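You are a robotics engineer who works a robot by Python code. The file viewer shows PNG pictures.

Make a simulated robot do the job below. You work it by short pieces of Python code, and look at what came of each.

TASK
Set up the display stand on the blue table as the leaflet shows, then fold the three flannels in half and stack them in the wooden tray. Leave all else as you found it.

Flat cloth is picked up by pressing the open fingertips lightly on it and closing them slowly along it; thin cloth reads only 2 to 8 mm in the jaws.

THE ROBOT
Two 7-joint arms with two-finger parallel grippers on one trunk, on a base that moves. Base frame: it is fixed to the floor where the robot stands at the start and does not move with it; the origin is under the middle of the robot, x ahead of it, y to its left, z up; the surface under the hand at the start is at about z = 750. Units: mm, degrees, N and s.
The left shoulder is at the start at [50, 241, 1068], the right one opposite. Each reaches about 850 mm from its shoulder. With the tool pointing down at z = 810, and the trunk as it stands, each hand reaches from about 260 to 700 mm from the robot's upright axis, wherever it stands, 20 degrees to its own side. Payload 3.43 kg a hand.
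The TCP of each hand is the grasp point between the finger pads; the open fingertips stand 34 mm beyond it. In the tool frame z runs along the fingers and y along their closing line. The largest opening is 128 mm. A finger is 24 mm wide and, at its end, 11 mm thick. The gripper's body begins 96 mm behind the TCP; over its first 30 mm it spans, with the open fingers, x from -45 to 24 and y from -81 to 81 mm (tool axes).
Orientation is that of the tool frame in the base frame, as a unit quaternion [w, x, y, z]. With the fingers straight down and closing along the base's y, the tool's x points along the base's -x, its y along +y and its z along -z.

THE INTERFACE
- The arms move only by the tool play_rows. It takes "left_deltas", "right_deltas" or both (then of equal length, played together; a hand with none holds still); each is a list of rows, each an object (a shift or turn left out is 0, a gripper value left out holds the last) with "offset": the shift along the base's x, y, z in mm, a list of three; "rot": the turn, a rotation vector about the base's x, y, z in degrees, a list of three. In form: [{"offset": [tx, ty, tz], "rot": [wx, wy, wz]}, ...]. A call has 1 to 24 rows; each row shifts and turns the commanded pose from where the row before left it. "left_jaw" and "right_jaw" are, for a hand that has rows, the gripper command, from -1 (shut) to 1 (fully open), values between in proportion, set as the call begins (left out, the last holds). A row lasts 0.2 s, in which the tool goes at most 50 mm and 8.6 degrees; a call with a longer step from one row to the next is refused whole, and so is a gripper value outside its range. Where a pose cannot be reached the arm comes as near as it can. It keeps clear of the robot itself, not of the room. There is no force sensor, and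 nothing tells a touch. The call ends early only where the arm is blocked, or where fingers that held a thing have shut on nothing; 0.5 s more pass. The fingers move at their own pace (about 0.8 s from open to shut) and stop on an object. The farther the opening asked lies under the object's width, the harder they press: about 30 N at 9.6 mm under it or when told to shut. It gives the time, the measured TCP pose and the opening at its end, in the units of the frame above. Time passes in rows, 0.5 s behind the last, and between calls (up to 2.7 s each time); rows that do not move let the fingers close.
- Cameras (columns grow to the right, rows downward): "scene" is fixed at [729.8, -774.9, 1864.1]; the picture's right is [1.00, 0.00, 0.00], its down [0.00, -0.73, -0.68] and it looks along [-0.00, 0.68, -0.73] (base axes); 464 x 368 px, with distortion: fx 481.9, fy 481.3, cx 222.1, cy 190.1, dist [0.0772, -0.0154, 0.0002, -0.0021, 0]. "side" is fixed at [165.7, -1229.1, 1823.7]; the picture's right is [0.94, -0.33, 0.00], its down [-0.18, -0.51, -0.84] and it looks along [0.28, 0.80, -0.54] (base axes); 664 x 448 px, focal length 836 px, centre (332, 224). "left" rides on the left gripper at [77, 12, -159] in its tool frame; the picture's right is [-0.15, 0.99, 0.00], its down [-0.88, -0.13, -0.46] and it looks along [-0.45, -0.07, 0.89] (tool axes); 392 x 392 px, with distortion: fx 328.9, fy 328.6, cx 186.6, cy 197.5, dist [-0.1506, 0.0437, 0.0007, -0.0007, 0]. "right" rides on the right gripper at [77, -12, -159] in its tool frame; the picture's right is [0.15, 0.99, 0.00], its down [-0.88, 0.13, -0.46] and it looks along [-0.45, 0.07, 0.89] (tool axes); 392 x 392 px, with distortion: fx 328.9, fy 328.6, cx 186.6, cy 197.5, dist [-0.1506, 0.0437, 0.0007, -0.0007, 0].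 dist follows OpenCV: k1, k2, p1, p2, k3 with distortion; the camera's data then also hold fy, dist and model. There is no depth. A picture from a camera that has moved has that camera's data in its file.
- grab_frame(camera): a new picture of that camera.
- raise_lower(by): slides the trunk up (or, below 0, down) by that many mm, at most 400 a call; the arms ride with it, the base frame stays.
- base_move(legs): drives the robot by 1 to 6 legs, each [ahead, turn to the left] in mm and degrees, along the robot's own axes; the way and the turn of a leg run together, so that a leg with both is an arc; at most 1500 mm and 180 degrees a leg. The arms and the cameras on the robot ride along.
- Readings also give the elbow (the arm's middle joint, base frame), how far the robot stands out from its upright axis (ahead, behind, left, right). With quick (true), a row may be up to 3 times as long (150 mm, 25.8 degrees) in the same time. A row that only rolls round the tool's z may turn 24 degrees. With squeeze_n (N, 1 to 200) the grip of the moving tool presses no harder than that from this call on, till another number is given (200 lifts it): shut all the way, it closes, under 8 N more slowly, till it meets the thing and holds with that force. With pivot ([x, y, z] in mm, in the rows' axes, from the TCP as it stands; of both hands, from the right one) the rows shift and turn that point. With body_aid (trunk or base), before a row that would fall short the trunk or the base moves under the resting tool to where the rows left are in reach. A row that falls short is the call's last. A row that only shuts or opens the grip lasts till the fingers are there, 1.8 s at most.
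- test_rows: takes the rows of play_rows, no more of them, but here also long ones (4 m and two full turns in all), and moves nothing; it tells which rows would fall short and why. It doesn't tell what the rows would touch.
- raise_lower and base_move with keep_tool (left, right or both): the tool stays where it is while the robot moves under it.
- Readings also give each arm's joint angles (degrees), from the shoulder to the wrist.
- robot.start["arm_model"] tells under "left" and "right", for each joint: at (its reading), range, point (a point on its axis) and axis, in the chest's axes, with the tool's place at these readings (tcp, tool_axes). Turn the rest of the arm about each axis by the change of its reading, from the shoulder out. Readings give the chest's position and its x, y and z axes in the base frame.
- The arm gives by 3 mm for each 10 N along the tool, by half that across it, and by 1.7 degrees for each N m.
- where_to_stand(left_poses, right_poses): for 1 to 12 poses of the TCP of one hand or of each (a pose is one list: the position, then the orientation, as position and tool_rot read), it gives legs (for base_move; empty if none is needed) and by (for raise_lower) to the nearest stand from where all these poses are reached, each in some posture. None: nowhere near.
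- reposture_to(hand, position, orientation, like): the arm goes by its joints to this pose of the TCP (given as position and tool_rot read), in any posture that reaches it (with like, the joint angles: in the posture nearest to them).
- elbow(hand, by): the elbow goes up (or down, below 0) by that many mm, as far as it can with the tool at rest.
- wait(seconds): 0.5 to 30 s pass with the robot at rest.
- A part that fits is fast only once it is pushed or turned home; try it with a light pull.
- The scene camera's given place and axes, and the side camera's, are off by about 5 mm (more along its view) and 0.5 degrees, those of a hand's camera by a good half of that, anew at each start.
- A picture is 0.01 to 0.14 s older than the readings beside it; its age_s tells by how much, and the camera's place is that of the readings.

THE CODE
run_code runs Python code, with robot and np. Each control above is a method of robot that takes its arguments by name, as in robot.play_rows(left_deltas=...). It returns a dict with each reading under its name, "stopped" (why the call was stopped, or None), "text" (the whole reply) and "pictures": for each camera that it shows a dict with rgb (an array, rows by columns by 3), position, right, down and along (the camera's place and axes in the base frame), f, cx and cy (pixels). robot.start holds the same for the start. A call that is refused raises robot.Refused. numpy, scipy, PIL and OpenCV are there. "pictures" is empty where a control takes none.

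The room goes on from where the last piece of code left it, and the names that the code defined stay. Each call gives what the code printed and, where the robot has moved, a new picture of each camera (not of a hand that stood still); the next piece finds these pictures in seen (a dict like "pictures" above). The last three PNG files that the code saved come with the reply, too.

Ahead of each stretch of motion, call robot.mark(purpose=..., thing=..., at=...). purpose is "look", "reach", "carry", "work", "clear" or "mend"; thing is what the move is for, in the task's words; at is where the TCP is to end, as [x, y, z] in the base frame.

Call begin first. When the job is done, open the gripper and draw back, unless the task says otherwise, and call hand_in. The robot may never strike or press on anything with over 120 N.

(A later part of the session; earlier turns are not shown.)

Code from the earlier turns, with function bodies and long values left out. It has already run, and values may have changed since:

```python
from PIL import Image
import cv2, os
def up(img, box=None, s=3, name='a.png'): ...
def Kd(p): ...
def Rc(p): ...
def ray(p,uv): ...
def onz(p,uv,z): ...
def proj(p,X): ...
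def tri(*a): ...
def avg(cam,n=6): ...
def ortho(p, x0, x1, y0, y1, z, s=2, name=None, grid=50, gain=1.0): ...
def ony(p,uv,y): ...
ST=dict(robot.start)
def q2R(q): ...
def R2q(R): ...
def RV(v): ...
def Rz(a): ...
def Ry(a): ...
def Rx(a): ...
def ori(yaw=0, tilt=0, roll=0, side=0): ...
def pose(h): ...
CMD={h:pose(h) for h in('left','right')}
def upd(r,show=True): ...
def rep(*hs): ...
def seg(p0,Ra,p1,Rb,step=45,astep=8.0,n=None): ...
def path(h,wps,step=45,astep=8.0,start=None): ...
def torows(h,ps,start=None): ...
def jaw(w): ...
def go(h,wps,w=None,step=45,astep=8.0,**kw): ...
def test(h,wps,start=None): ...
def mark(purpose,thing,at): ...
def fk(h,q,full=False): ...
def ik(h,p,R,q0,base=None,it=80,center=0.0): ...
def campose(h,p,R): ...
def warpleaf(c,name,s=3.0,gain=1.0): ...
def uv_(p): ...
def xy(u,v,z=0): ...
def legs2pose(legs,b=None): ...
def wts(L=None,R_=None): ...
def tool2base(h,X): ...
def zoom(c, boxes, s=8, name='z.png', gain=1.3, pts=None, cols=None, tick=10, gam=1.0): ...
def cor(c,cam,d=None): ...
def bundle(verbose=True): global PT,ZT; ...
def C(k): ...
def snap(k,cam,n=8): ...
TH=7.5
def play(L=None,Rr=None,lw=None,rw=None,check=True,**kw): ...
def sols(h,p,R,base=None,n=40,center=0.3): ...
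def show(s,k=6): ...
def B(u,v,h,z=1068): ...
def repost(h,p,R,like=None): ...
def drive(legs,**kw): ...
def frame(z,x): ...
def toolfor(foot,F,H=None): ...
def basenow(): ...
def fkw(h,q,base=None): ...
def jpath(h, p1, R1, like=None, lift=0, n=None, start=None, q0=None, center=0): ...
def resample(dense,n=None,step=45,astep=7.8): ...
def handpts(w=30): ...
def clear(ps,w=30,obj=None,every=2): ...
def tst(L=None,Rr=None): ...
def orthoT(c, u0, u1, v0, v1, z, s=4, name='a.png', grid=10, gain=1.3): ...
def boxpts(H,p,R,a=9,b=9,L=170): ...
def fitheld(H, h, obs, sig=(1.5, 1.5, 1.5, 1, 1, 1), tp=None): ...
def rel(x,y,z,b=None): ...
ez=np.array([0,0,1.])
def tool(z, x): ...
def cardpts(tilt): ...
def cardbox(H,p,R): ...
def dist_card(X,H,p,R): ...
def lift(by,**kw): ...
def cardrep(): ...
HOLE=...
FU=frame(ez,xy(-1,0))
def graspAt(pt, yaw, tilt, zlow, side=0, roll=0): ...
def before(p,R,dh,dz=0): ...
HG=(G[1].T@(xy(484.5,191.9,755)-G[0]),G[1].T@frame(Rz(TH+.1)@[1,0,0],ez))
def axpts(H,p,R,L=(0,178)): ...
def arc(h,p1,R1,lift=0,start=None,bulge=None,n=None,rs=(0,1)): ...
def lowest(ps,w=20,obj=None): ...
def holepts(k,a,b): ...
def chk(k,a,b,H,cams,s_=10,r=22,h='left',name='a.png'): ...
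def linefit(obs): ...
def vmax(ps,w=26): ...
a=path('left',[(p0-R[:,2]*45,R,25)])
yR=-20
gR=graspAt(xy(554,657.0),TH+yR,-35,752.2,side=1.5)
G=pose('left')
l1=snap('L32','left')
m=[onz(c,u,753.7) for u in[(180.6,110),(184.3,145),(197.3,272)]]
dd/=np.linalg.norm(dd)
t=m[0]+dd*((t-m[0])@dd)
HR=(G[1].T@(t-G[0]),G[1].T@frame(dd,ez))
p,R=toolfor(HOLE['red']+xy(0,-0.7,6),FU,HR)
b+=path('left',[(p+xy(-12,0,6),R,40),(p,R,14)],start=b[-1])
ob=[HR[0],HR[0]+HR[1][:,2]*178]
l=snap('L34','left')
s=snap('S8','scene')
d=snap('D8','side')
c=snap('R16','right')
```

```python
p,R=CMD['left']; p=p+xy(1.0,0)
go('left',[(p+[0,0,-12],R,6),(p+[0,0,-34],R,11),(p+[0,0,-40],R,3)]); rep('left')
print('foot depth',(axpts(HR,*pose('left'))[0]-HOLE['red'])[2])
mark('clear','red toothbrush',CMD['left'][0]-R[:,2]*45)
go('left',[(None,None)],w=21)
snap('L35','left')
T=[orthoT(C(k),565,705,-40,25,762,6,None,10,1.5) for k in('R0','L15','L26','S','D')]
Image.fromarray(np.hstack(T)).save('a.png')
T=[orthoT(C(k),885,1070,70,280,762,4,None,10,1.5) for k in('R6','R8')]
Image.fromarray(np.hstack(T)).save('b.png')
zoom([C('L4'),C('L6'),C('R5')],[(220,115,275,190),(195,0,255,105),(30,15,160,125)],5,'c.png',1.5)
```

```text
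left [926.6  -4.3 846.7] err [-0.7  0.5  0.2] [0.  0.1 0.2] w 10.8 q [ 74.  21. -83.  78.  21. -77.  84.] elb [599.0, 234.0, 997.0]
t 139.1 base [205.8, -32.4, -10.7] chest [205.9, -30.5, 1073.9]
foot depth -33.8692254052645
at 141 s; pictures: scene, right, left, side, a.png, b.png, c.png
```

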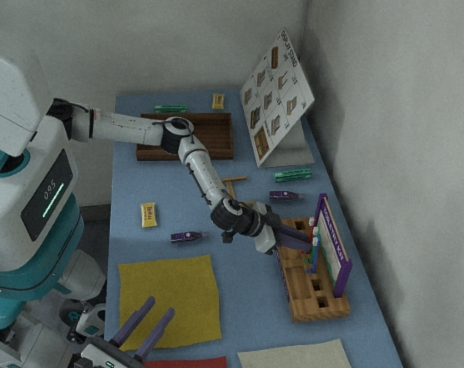

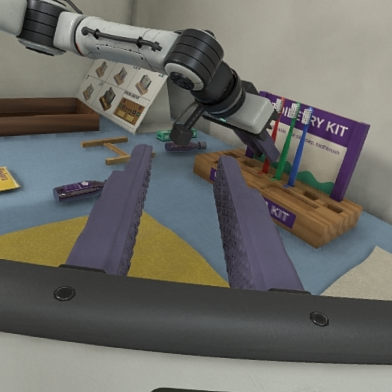

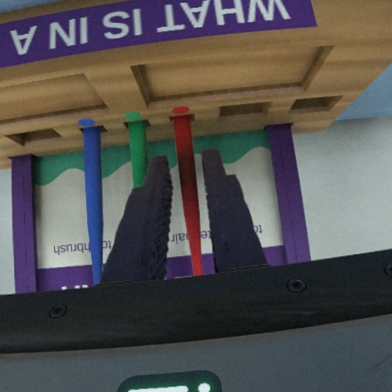

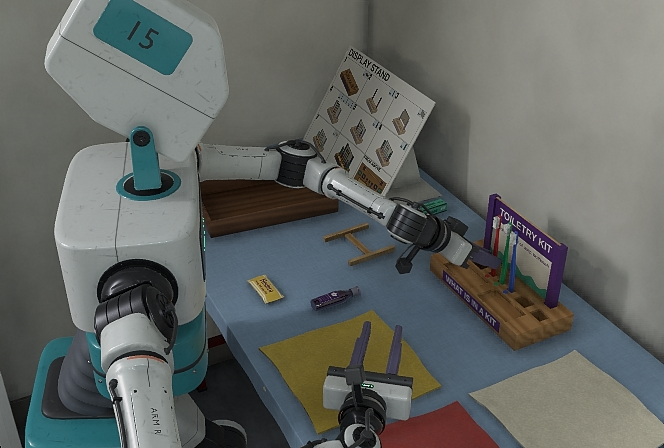

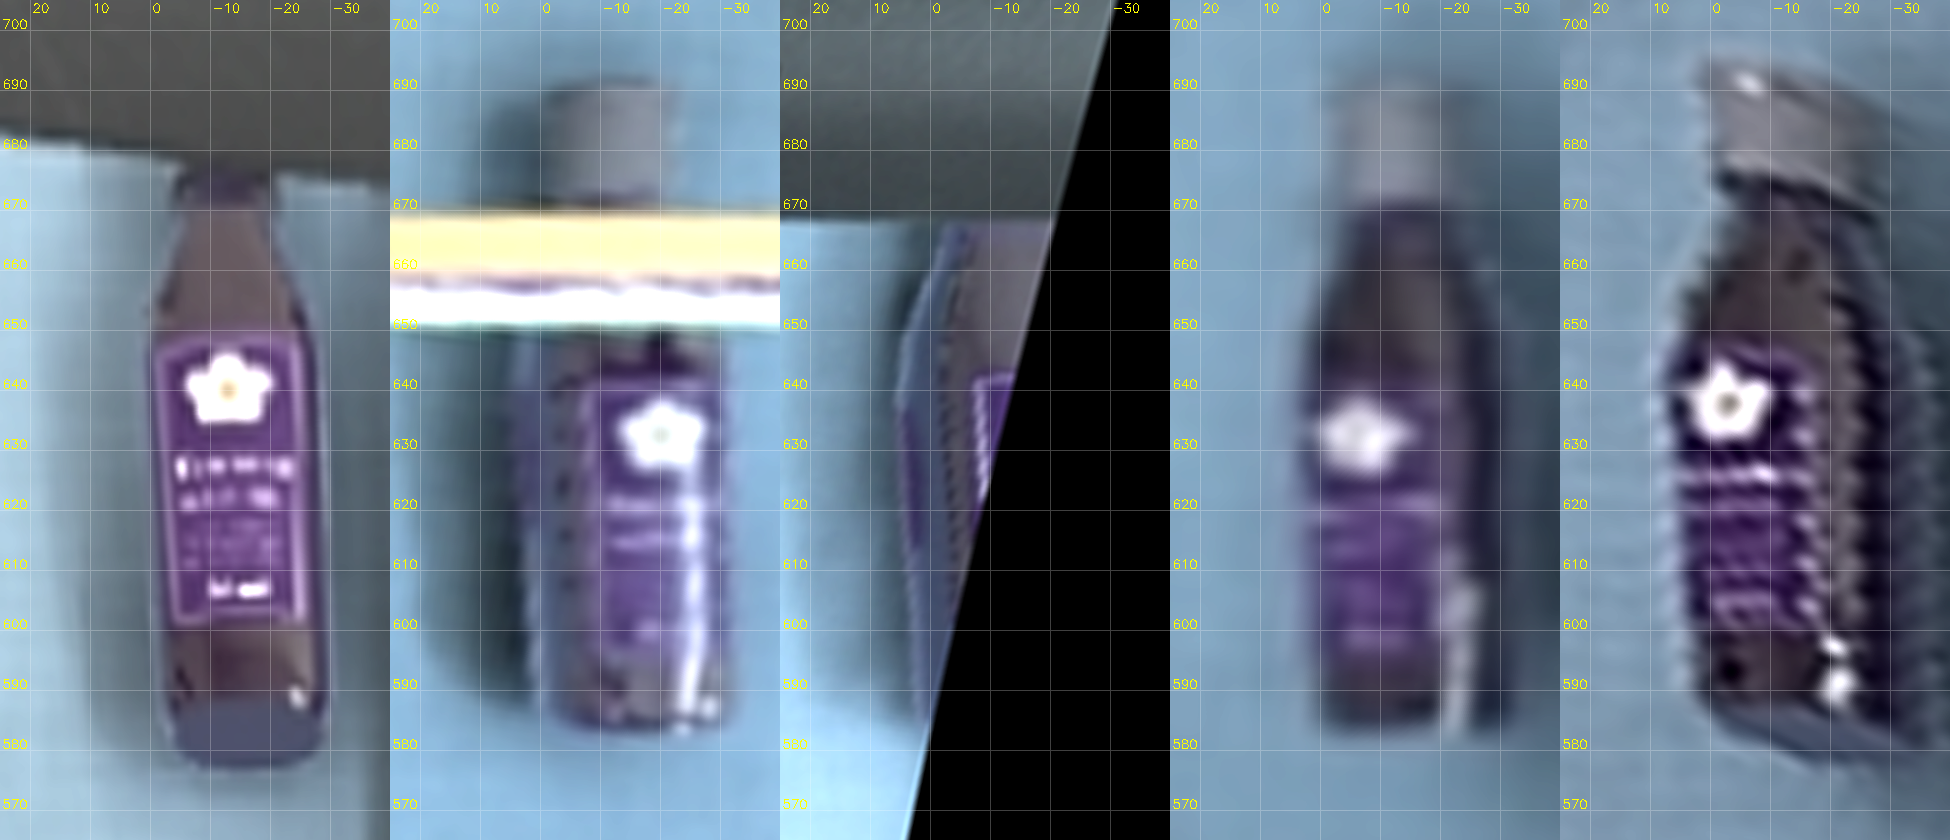

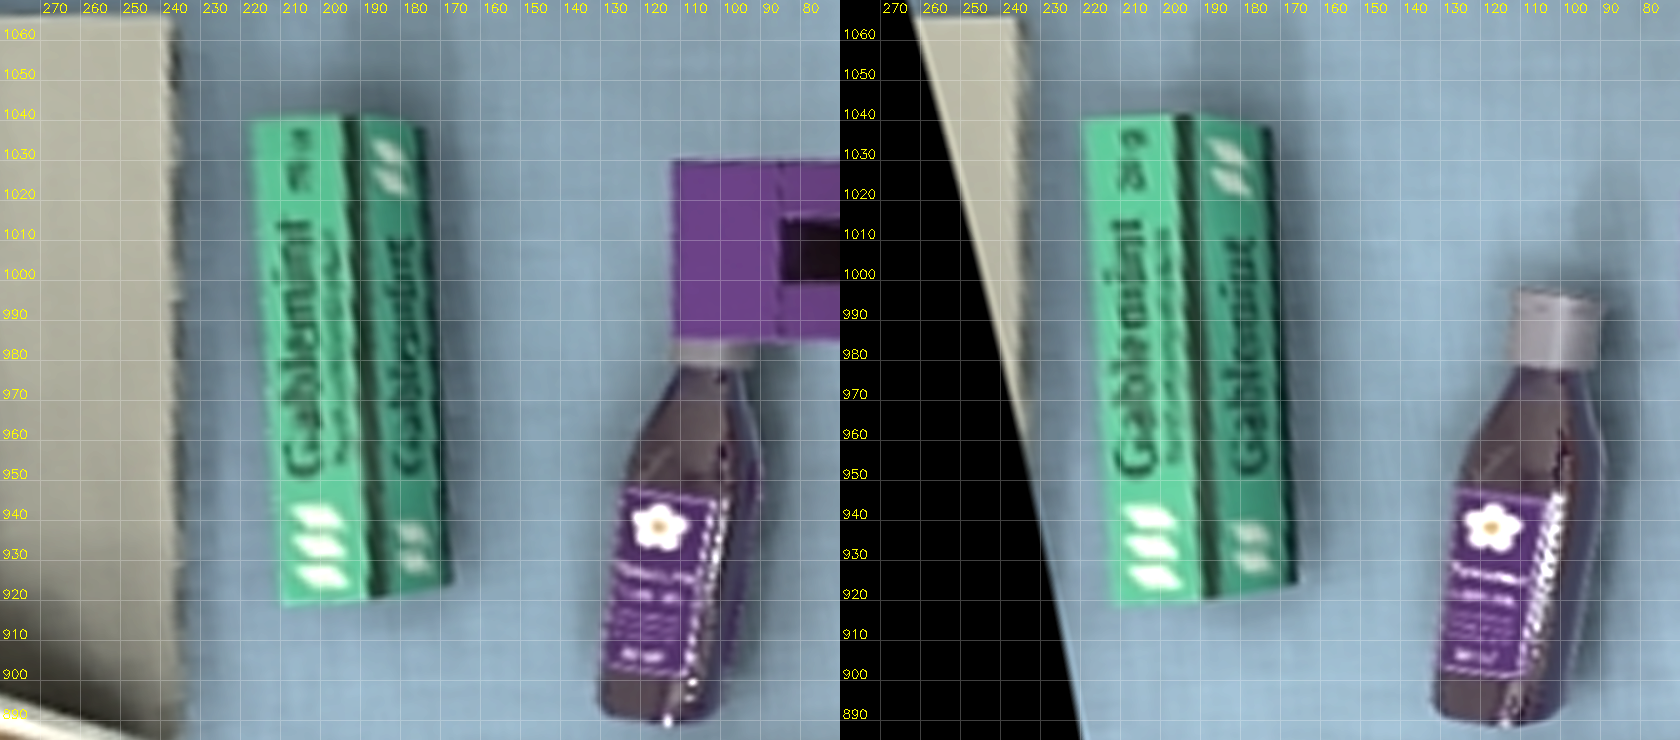

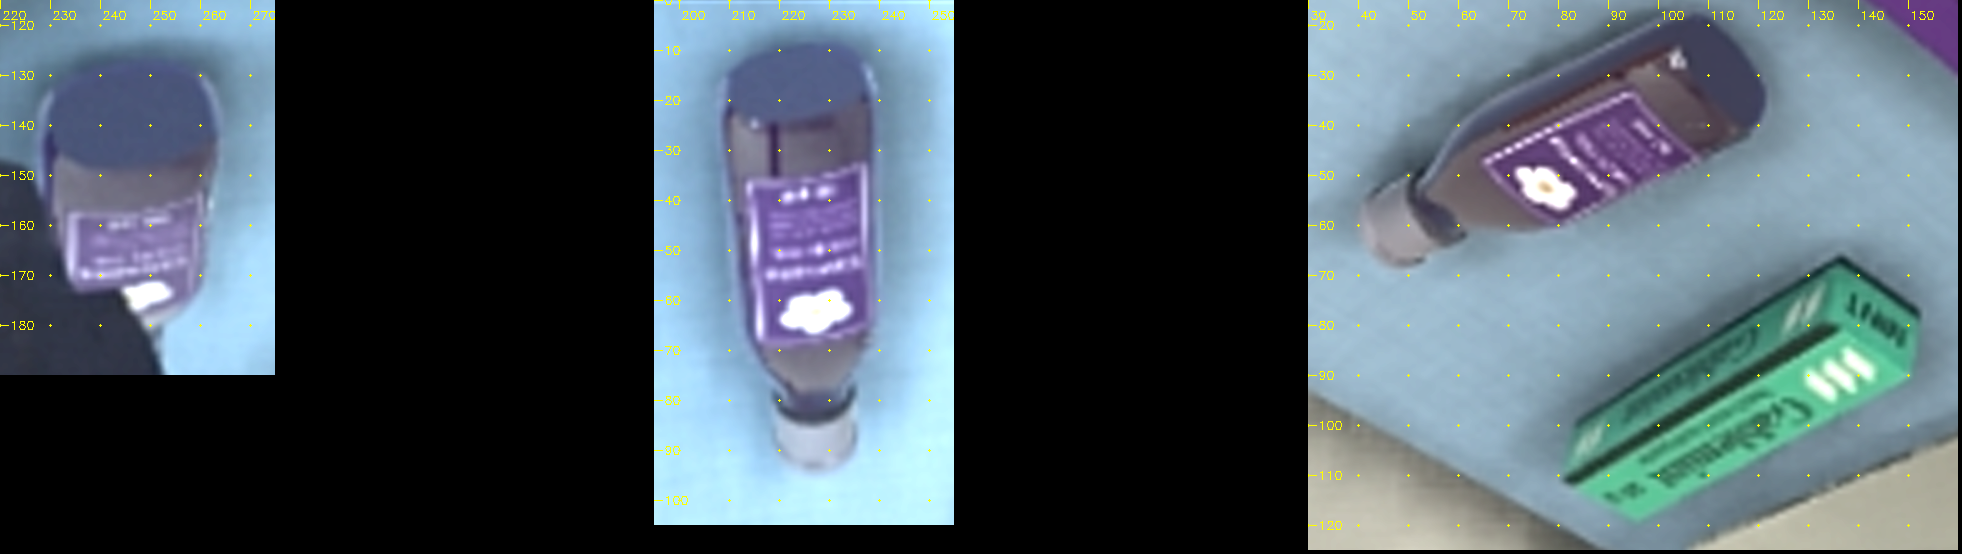

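```python
g1=graspAt(xy(647,-13.4),TH+2,-20,753)
p0,R=CMD['left']
a=path('left',[(p0-R[:,2]*45,R,25)])
b=arc('left',g1[0]+[0,0,38],g1[1],lift=22,start=a[-1])
clear(b,44); assert lowest(b,44)>785
play(a); mark('reach','bottle',g1[0]); play(b,lw=44); rep('left')
l=snap('L36','left',10); c=snap('R16','right')
orthoT(l,565,705,-50,25,761,7,'a.png',10,1.4)
zoom([c],[(220,80,380,220)],6,'b.png',1.4)
```

```text
0 tcp uv [ 858. -115.] z 874 | hand zmin 843 umax 891 v -198..-33
 2 tcp uv [812. -92.] z 876 | hand zmin 841 umax 840 v -174..-10
 4 tcp uv [765. -70.] z 871 | hand zmin 836 umax 786 v -151..12
 6 tcp uv [718. -47.] z 858 | hand zmin 824 umax 764 v -128..36
 8 tcp uv [671. -25.] z 838 | hand zmin 803 umax 785 v -105..59
 9 tcp uv [647. -13.] z 827 | hand zmin 791 umax 794 v -93..70
left [642.9  71.2 826.9] err [-0.7 -0.  -0.2] [-0.1  0.2  0.1] w 43.8 q [  75.   42.  -73.   96.   99. -103.   76.] elb [569.0, 341.0, 1014.0]
t 144.4 base [205.8, -32.4, -10.7] chest [205.9, -30.6, 1073.3]
at 144 s; pictures: scene, left, side, a.png, b.png
```

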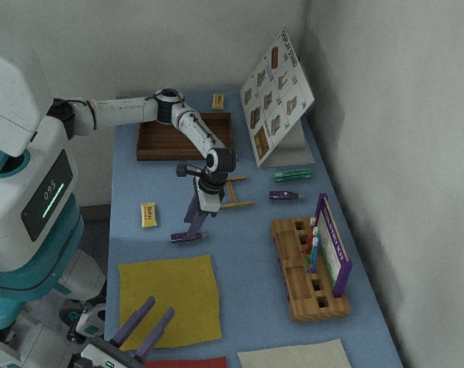

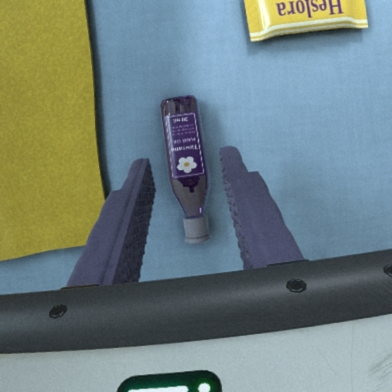

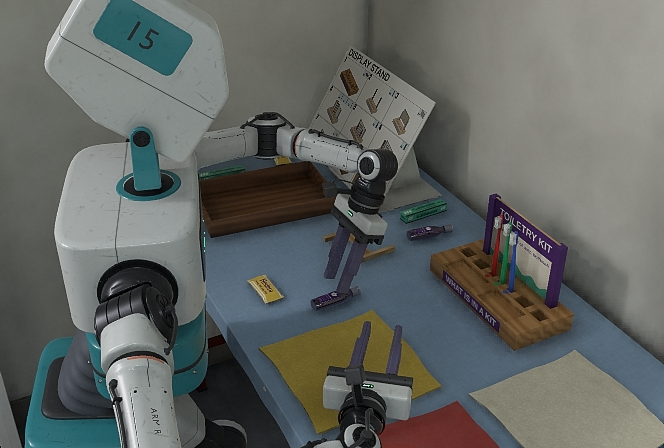

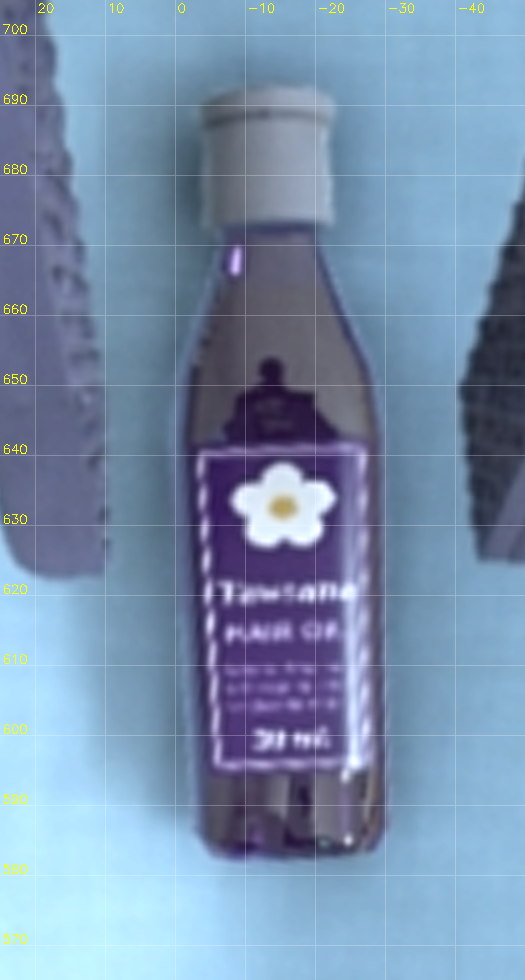

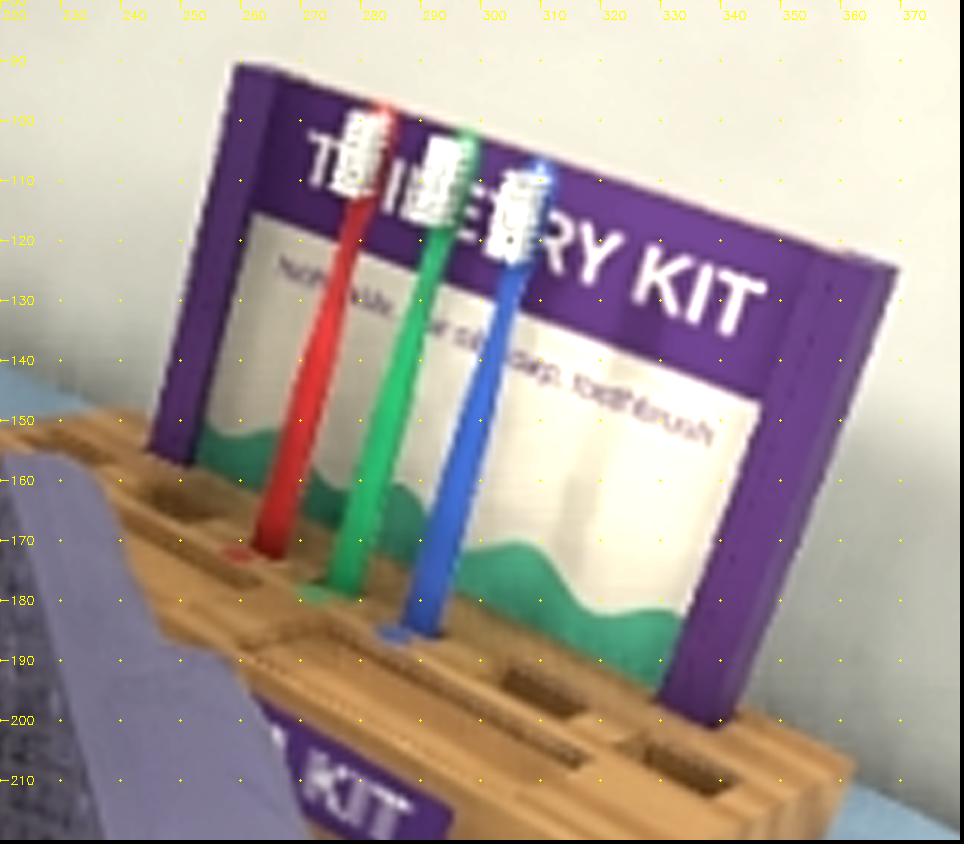

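```python
g1=graspAt(xy(647,-14.6),TH+1.8,-20,753)
go('left',[(g1[0],g1[1],15)]); rep('left')
go('left',[(None,None),(None,None),(None,None)],w=0,squeeze_n=10); rep('left')
assert 25<ST['left_gripper_width']<32
G=pose('left'); l1=snap('L37','left')
H1=(G[1].T@(xy(583,-16.6,760.7)-G[0]),G[1].T@frame(Rz(TH+1.8)@[1,0,0],ez)); print(H1[0].round(1))
H1=(H1[0]*[1,0,1],HG[1])
p,R=toolfor(HOLE['botL']+xy(0.5,-0.8,6),FU,H1)
mark('carry','bottle',p+[0,0,-38])
a=path('left',[(g1[0]+[0,0,15],None,15),(g1[0]+xy(10,0,55),None)])
b=arc('left',p+xy(-48,0,16),R,lift=20,start=a[-1]); b+=path('left',[(p+xy(-12,0,6),R,40),(p,R,14)],start=b[-1])
ob=[H1[0]+H1[1]@v for v in([10,0,0],[-10,0,0])]; clear(b,30,ob); assert lowest(b,30,ob)>794
play(a+b); rep('left')
l=snap('L38','left'); s=snap('S8','scene'); d=snap('D8','side'); c=snap('R16','right')
def chkbox(k,a,b,H,ha,hb,cams,rr=(40,22,20,22),h='left',name='a.png'):
    bp=boxpts(H,*pose(h),ha,hb,100)[:4]; ap=np.r_[bp,holepts(k,a,b)]; uv=[proj(x,ap) for x in cams]
    tiles=[]
    for x,u,r in zip(cams,uv,rr):
        m=u[:4].mean(0); zoom(x,[(m[0]-r,m[1]-r,m[0]+r,m[1]+r)],460/(2*r),'t.png',1.5,u); tiles.append(np.array(Image.open('t.png'))[:455,:455])
    os.remove('t.png'); Image.fromarray(np.hstack(tiles)).save(name)
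    t=bp.mean(0)-HOLE[k]; print('foot - hole',uv_(t).round(1),round(t[2],1))
chkbox('botL',13,17.5,H1,10,13.5,[l,c,s,d])
```

```text
left [643.6  70.4 788.3] err [-0.1  0.4 -0.8] [-0.1  0.2  0.3] w 43.8 q [ 71.  41. -75.  95.  95. -99.  74.] elb [566.0, 339.0, 998.0]
t 145.3 base [205.8, -32.4, -10.7] chest [205.9, -30.5, 1073.3]
left [643.6  70.4 788.2] err [-0.1  0.4 -0.9] [-0.   0.2  0. ] w 29.0 q [ 71.  41. -75.  95.  95. -99.  74.] elb [566.0, 339.0, 998.0]
t 147.3 base [205.8, -32.4, -10.7] chest [205.9, -30.5, 1073.2]
[50.9 -0.4 48. ]
 0 tcp uv [676. -20.] z 851 | hand zmin 817 umax 789 v -101..62 | obj [[614.0, -22.0, 826.0], [617.0, -22.0, 806.0]]
 2 tcp uv [712. -32.] z 866 | hand zmin 832 umax 758 v -113..50 | obj [[659.0, -33.0, 825.0], [667.0, -33.0, 807.0]]
 4 tcp uv [748. -43.] z 876 | hand zmin 841 umax 769 v -124..38 | obj [[708.0, -44.0, 824.0], [720.0, -44.0, 808.0]]
 6 tcp uv [785. -55.] z 882 | hand zmin 848 umax 812 v -136..26 | obj [[760.0, -56.0, 821.0], [776.0, -55.0, 808.0]]
 8 tcp uv [821. -66.] z 882 | hand zmin 851 umax 853 v -148..14 | obj [[813.0, -67.0, 817.0], [831.0, -67.0, 809.0]]
10 tcp uv [857. -78.] z 879 | hand zmin 853 umax 892 v -159..3 | obj [[867.0, -78.0, 813.0], [887.0, -78.0, 811.0]]
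12 tcp uv [912. -84.] z 866 | hand zmin 819 umax 946 v -164..-2 | obj [[929.0, -84.0, 803.0], [950.0, -84.0, 803.0]]
13 tcp uv [924. -84.] z 860 | hand zmin 813 umax 958 v -164..-2 | obj [[942.0, -84.0, 797.0], [962.0, -84.0, 797.0]]
left [926.5  38.5 859.7] err [-0.1  0.9 -1. ] [ 0.1 -0.2  0.5] w 29.0 q [ 79.  29. -99.  88.   8. -76. 101.] elb [596.0, 275.0, 1018.0]
t 150.9 base [205.8, -32.4, -10.7] chest [206.0, -30.5, 1073.7]
foot - hole [0.8 0.4] 5.1
at 151 s; pictures: scene, right, left, side, a.png
```

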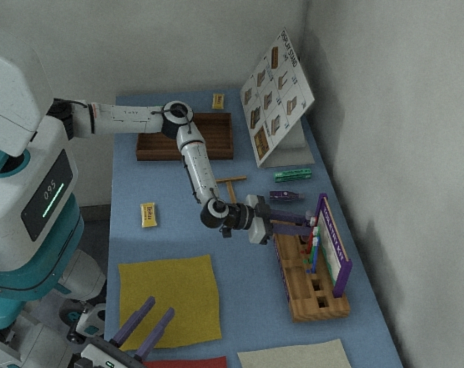

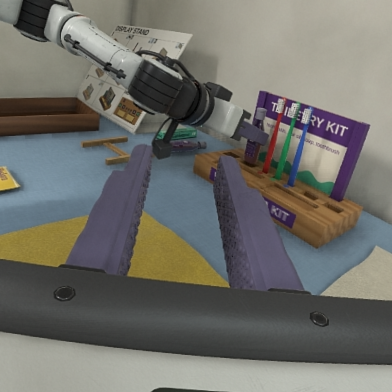

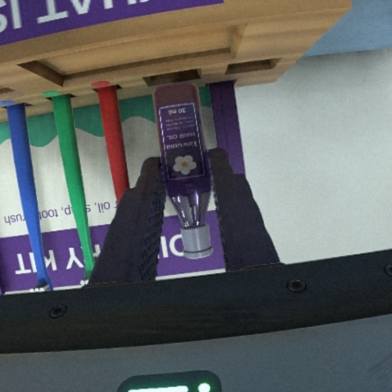

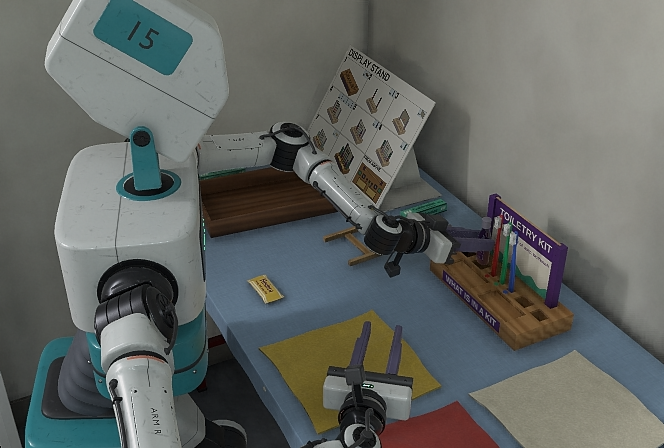

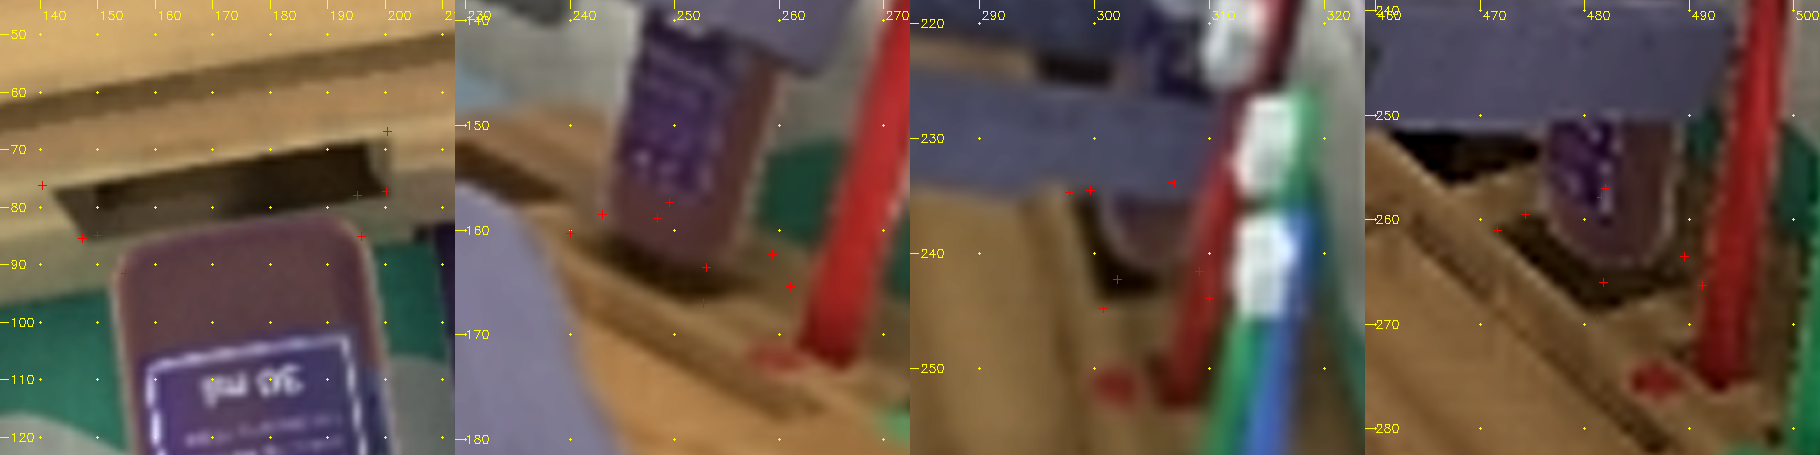

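```python
def depth(H,k,h='left'): return (axpts(H,*pose(h))[0]-HOLE[k])[2]
p,R=CMD['left']; p=p+xy(-0.8,-0.3)
go('left',[(p+[0,0,-10],R,6),(p+[0,0,-28],R,9)]); rep('left'); print(depth(H1,'botL'))
e=pose('left')[0]-CMD['left'][0]
if e[2]<0.7:
    go('left',[(p+[0,0,-36],R,4)]); rep('left'); print(depth(H1,'botL'))
l=snap('L39','left'); c=snap('R16','right')
zoom([C('L38'),l,c],[(120,70,250,280),(120,70,250,280),(170,100,310,210)],4,'a.png',1.6)
```

```text
left [925.9  37.7 831.4] err [ 0.1  0.5 -1.3] [ 0.1 -0.1  0.3] w 29.0 q [  76.   28. -100.   85.    5.  -74.  103.] elb [593.0, 270.0, 1002.0]
t 152.0 base [205.8, -32.4, -10.7] chest [206.0, -30.5, 1073.7]
-23.296988037275923
left [925.8  37.8 824.3] err [-0.   0.6 -0.4] [ 0.1 -0.1  0.3] w 29.0 q [  75.   28. -100.   84.    4.  -74.  103.] elb [593.0, 269.0, 998.0]
t 153.0 base [205.8, -32.4, -10.7] chest [205.9, -30.5, 1073.7]
-30.396988037275946
at 153 s; pictures: scene, right, left, side, a.png
```

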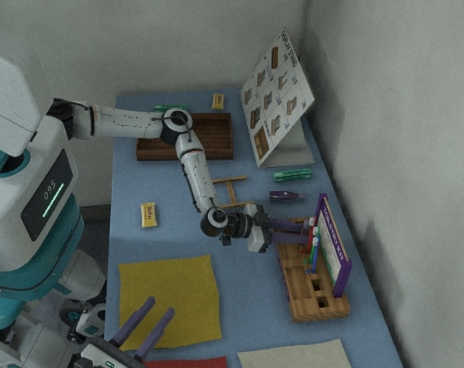

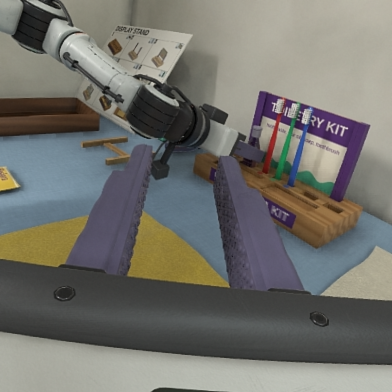

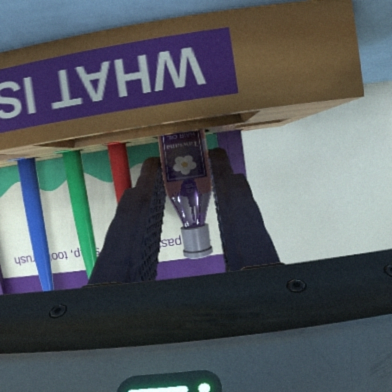

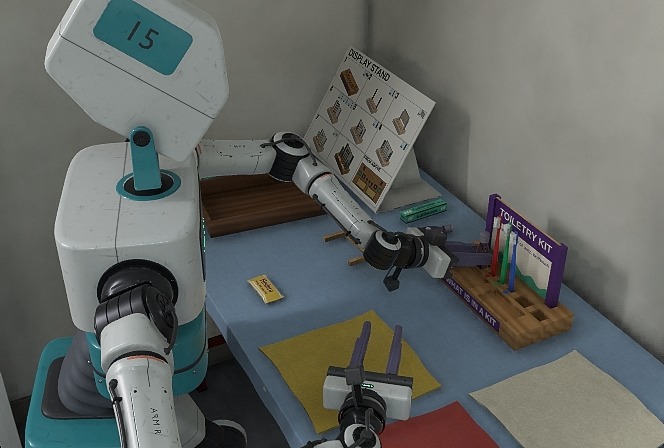

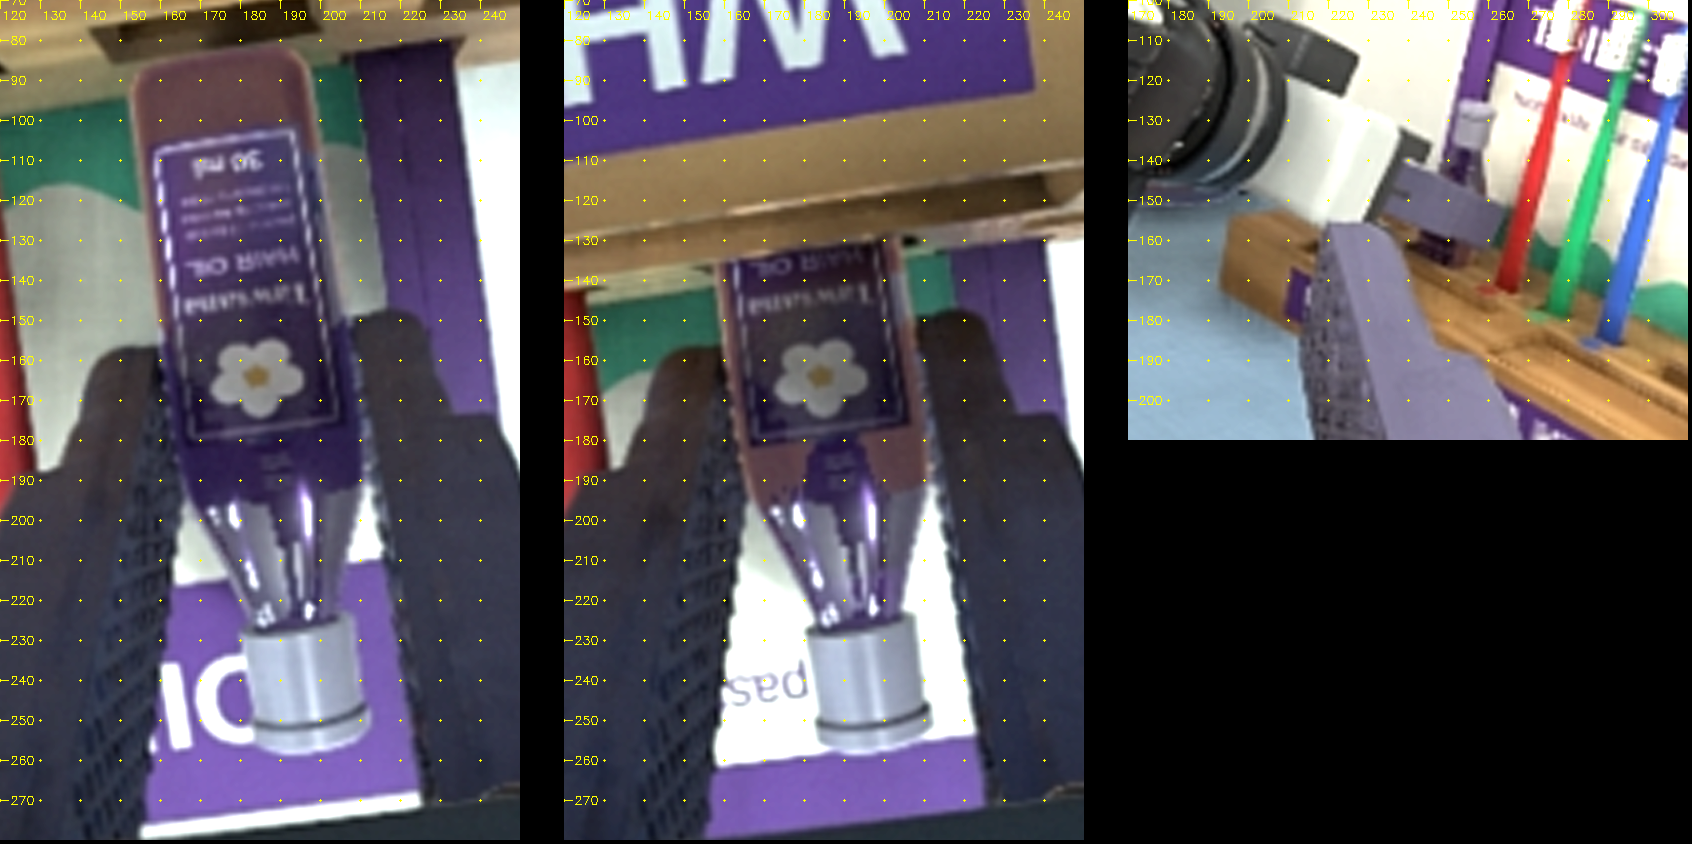

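```python
p0,R=CMD['left']
mark('clear','bottle',p0-R[:,2]*50)
go('left',[(p0,R)],w=38)
go('left',[(p0-R[:,2]*50,R,25)]); rep('left')
bb=B(200,-57,-46,1073)
yb=-7.8; db=Rz(TH+yb)@[1,0,0]; b2=xy(890.3,114.5,760.7)
g2=graspAt(b2+db*63,TH+yb,-7,753,roll=180)
print(uv_(g2[0]),g2[0][2]); show(sols('left',*g2,bb,30),5)
H2=(g2[1].T@(b2-g2[0]),g2[1].T@frame(db,ez))
t=toolfor(HOLE['botR']+[0,0,-30],FU,H2); print('insert',lowest([t],30)); show(sols('left',*t,bb,30),6)
gc=graspAt(xy(955,191),TH+3.5,42,753); print('carton'); show(sols('left',*gc,bb,30),5)
Hc=(gc[1].T@(xy(1040,196.2,760.7)-gc[0]),gc[1].T@frame(-Rz(TH+3.5)@[1,0,0],ez))
t=toolfor(HOLE['carR']+[0,0,-30],FU,Hc); print('insert',lowest([t],30)); show(sols('left',*t,bb,30),6)
```

```text
left [878.8  31.8 840.7] err [-0.4  0.8 -1. ] [ 0.1 -0.1  0.3] w 37.8 q [  77.   30. -100.   96.    5.  -83.  104.] elb [591.0, 282.0, 1005.0]
t 154.8 base [205.8, -32.4, -10.7] chest [206.0, -30.5, 1073.1]
[945.02197929 107.00402126] 788.2090012766668
   [ 91.  25. 103.  51.  77.  86. -36.] marg 29 elb [ 701.   71. 1071.]
   [ 80.  74. -87.  51. -86.  90.  15.] marg 25 elb [ 659.  290. 1056.]
   [ 85.  24.  94.  51. -92. -91. 144.] marg 24 elb [ 699.   68. 1047.]
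   [-58. 122.   5.  51. -35.  70.   4.] marg 8 elb [ 677.  238. 1143.]
   [  75.   73.  -79.   51.   91.  -92. -165.] marg 7 elb [ 659.  290. 1050.]
insert 782.8678839991137
   [ 26.  25. -32.  86. -47. -75. -99.] marg 40 elb [581. 133. 824.]
   [  20.    8.  -11.   86.  -61.  -60. -111.] marg 31 elb [516.  84. 790.]
   [ 19.   5.  -7.  86. 116.  57.  67.] marg 28 elb [505.  73. 787.]
   [ 48.  40. -70.  86. -24. -89. -80.] marg 26 elb [658. 152. 909.]
carton
   [-18.  39.  48. 104.  28. -76.  21.] marg 39 elb [478. 325. 848.]
   [ 50. 109. -84. 104.  42. -35.  83.] marg 38 elb [ 533.  400. 1128.]
   [ 23. 112. -66. 104.  37. -29.  98.] marg 35 elb [ 555.  377. 1166.]
   [ 73.   8. 100. 104. -33. -71. -73.] marg 31 elb [662.  -4. 983.]
   [ 51.   7.  84. 104. -20. -82. -51.] marg 30 elb [617.  26. 881.]
insert 828.5925650663414
   [ 84.  39. -90.  80.  38. -84. -89.] marg 31 elb [ 704.  113. 1045.]
   [  94.   38. -107.   80. -133.   78.   98.] marg 31 elb [ 705.  106. 1086.]
   [  55.   28.  -40.   80.    5.  -94. -114.] marg 21 elb [664.  85. 924.]
   [ 46. -12.  16.  80. 134.  79.  26.] marg 11 elb [539. -65. 876.]
at 155 s; pictures: scene, right, left, side
```

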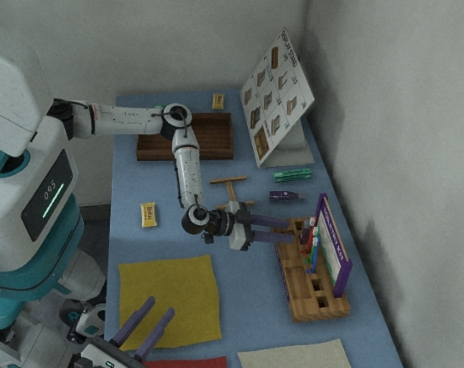

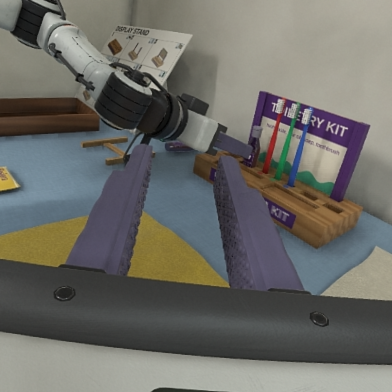

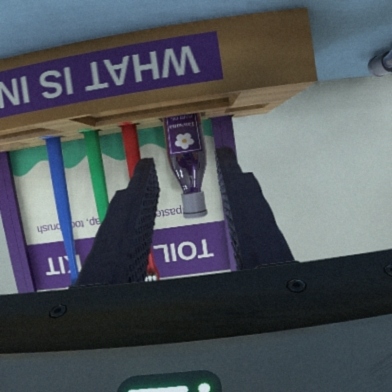

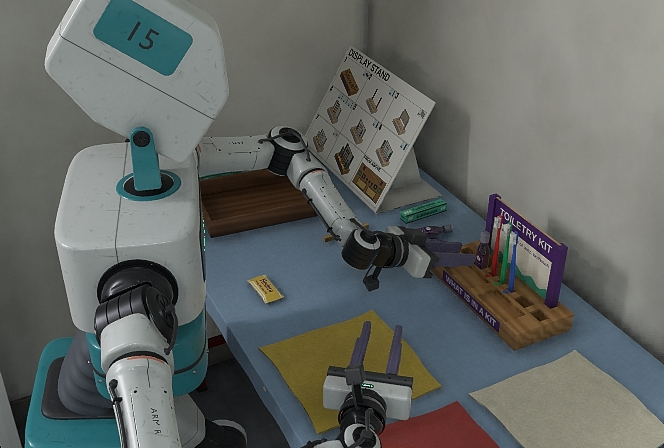

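```python
g2=graspAt(b2+db*63,TH+yb,-13,753)
show(sols('left',*g2,bb,15),3)
mark('reach','second bottle',g2[0])
mid=(xy(850,15,868),ori(TH-4,32))
go('left',[mid],w=44); rep('left')
drive([[0,(-46+TH)-basenow()[2]]],keep_tool='left'); rep()
b=arc('left',g2[0]+[0,0,38],g2[1],lift=12)
clear(b,44); ok=tst(b+path('left',[g2],start=b[-1]))
```

```text
[ 85.  32.  98.  33.  82.  95. 153.] marg 19 elb [ 704.  113. 1050.]
   [ 76.  64. -76.  33.  87. -99.   7.] marg 16 elb [ 681.  245. 1042.]
   [  66.   62.  -49.   33.   69. -104.    6.] marg 11 elb [ 679.  241. 1020.]
left [840.6 126.8 867.7] err [-0.2  1.  -0.3] [ 0.  -0.   0.1] w 43.8 q [ 88.  49. -89. 100.  59. -77.  69.] elb [556.0, 373.0, 1068.0]
t 156.6 base [205.8, -32.4, -10.7] chest [205.9, -30.5, 1073.0]
base [204.4, -28.4, -38.5] uv [199. -55.] rel -46.0 chest [205.9, -30.4, 1073.8] out [460.0, 280.0, 610.0, 610.0]
left [840.3 126.7 867.7] err [0. 0. 0.] [0. 0. 0.] w 43.8 q [ 84.  98. -86. 124.  59. -77.  72.] elb [571.0, 383.0, 1077.0]
right [ 426.1 -423.6  935.1] err [0. 0. 0.] [0. 0. 0.] w 40.2 q [  23.   80.  -45.  118.    2.   37. -114.] elb [-64.0, -511.0, 1017.0]
t 161.5 base [204.4, -28.4, -38.5] chest [205.9, -30.4, 1073.8]
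 0 tcp uv [866.  31.] z 866 | hand zmin 831 umax 892 v -49..117
 2 tcp uv [899.  61.] z 859 | hand zmin 824 umax 935 v -22..145
 4 tcp uv [932.  91.] z 839 | hand zmin 805 umax 1013 v 3..173
 5 tcp uv [949. 106.] z 826 | hand zmin 791 umax 1064 v 16..186
every row is in reach
at 162 s; pictures: scene, right, left, side
```

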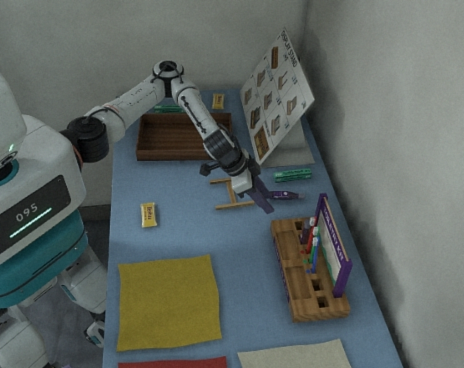

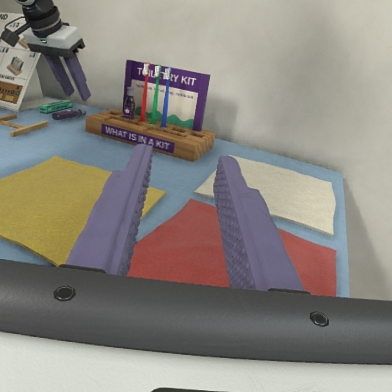

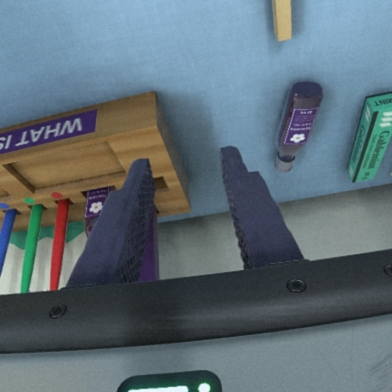

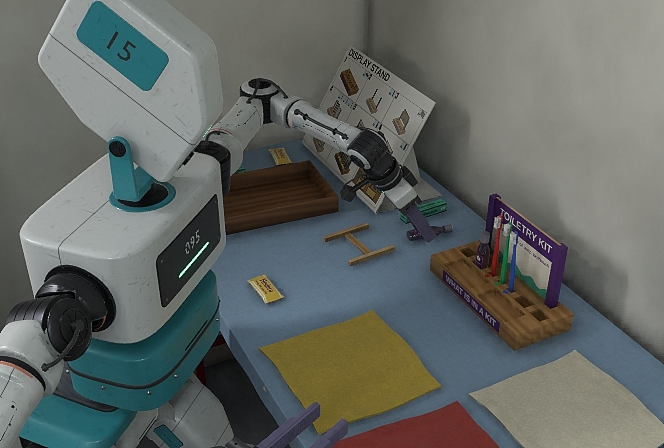

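```python
play(b); rep('left')
l=snap('L40','left',10)
orthoT(l,875,1015,70,150,761,7,'a.png',10,1.4)
```

```text
left [926.1 229.1 826.7] err [-0.6 -0.3 -0.1] [ 0.1  0.1 -0.2] w 43.8 q [  84.   66.  -83.   35.   89. -102.    8.] elb [680.0, 251.0, 1062.0]
t 163.4 base [204.4, -28.4, -38.5] chest [205.9, -30.4, 1073.8]
at 163 s; pictures: scene, right, left, side, a.png
```

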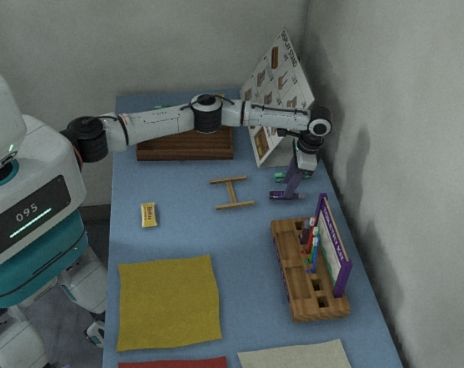

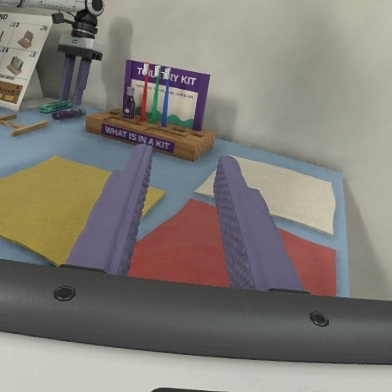

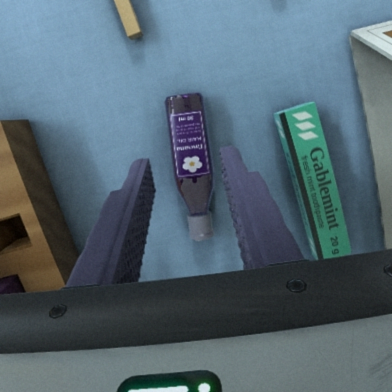

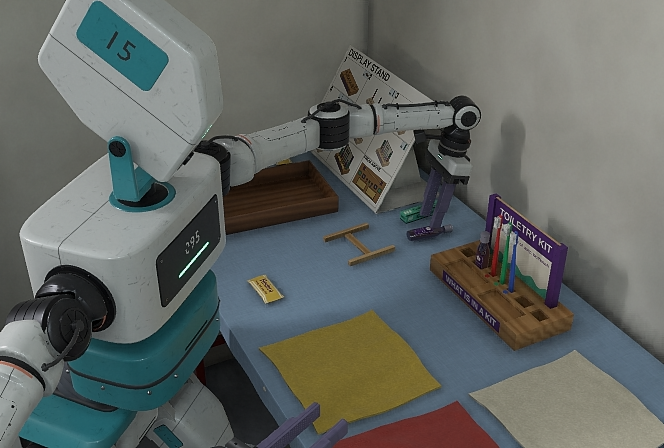

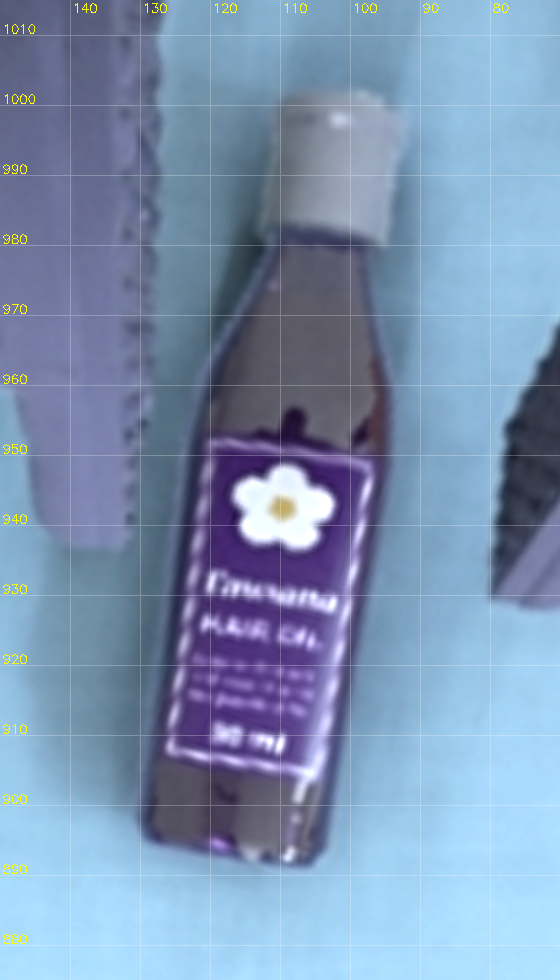

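```python
yb=-7.7; db=Rz(TH+yb)@[1,0,0]; b2=xy(892.3,116.6,760.7)
g2=graspAt(b2+db*65,TH+yb,-13,753.3)
go('left',[(g2[0],g2[1],15)]); rep('left')
go('left',[(None,None),(None,None),(None,None)],w=0,squeeze_n=10); rep('left')
assert 25<ST['left_gripper_width']<32
G=pose('left'); l1=snap('L41','left')
H2=(G[1].T@(b2-G[0]),G[1].T@frame(db,ez)); print(H2[0].round(1))
H2=(H2[0]*[1,0,1],Ry(0)@(g2[1].T@frame(db,ez)))
p,R=toolfor(HOLE['botR']+xy(-0.3,-0.8,6),FU,H2)
a=path('left',[(g2[0]+[0,0,15],None,15),(g2[0]+xy(-15,0,50),None)])
b=arc('left',p+xy(-48,0,14),R,lift=22,start=a[-1],bulge=xy(-62,0)); b+=path('left',[(p+xy(-12,0,6),R,40),(p,R,14)],start=b[-1])
ob=[H2[0]+H2[1]@v for v in([0,0,0],[-10,0,108])]; clear(b,30,ob,every=1); print(lowest(b,30,ob)); ok=tst(a+b)
```

```text
left [929.9 231.4 788.9] err [-0.5 -0.5 -0.2] [ 0.2  0.1 -0.3] w 43.8 q [ 79.  63. -82.  30.  90. -98.   5.] elb [684.0, 239.0, 1047.0]
t 164.4 base [204.4, -28.4, -38.5] chest [205.9, -30.5, 1073.8]
left [929.9 231.3 788.9] err [-0.5 -0.6 -0.2] [ 0.2 -0.  -0.3] w 29.0 q [ 79.  63. -82.  30.  90. -98.   5.] elb [684.0, 239.0, 1047.0]
t 166.4 base [204.4, -28.4, -38.5] chest [205.9, -30.5, 1073.8]
[52.6  0.2 41.1]
 0 tcp uv [916.  80.] z 847 | hand zmin 813 umax 997 v -8..161 | obj [[861.0, 88.0, 812.0], [968.0, 74.0, 816.0]]
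 1 tcp uv [896.  52.] z 855 | hand zmin 821 umax 946 v -34..134 | obj [[845.0, 59.0, 813.0], [952.0, 46.0, 831.0]]
 2 tcp uv [878.  24.] z 862 | hand zmin 827 umax 914 v -61..106 | obj [[833.0, 30.0, 814.0], [936.0, 18.0, 846.0]]
 3 tcp uv [863.  -4.] z 868 | hand zmin 833 umax 885 v -88..79 | obj [[825.0, 1.0, 814.0], [923.0, -9.0, 860.0]]
 4 tcp uv [852. -32.] z 873 | hand zmin 838 umax 877 v -115..51 | obj [[821.0, -28.0, 815.0], [912.0, -37.0, 872.0]]
 5 tcp uv [844. -60.] z 877 | hand zmin 842 umax 872 v -142..23 | obj [[821.0, -57.0, 814.0], [905.0, -64.0, 884.0]]
 6 tcp uv [841. -88.] z 879 | hand zmin 845 umax 872 v -170..-4 | obj [[827.0, -86.0, 814.0], [900.0, -92.0, 893.0]]
 7 tcp uv [ 842. -116.] z 879 | hand zmin 847 umax 874 v -197..-32 | obj [[836.0, -114.0, 813.0], [899.0, -119.0, 902.0]]
 8 tcp uv [ 846. -144.] z 878 | hand zmin 849 umax 880 v -225..-60 | obj [[849.0, -143.0, 812.0], [900.0, -147.0, 908.0]]
 9 tcp uv [ 854. -173.] z 876 | hand zmin 850 umax 889 v -253..-89 | obj [[866.0, -172.0, 811.0], [903.0, -174.0, 913.0]]
10 tcp uv [ 864. -201.] z 874 | hand zmin 829 umax 898 v -281..-118 | obj [[884.0, -200.0, 810.0], [908.0, -201.0, 916.0]]
11 tcp uv [ 875. -229.] z 871 | hand zmin 804 umax 909 v -309..-147 | obj [[903.0, -229.0, 811.0], [913.0, -229.0, 919.0]]
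12 tcp uv [ 911. -229.] z 863 | hand zmin 796 umax 945 v -309..-147 | obj [[939.0, -229.0, 803.0], [949.0, -229.0, 911.0]]
13 tcp uv [ 923. -229.] z 857 | hand zmin 790 umax 957 v -309..-147 | obj [[951.0, -229.0, 797.0], [961.0, -229.0, 905.0]]
790.3033483996732
every row is in reach
at 166 s; pictures: scene, right, left, side
```

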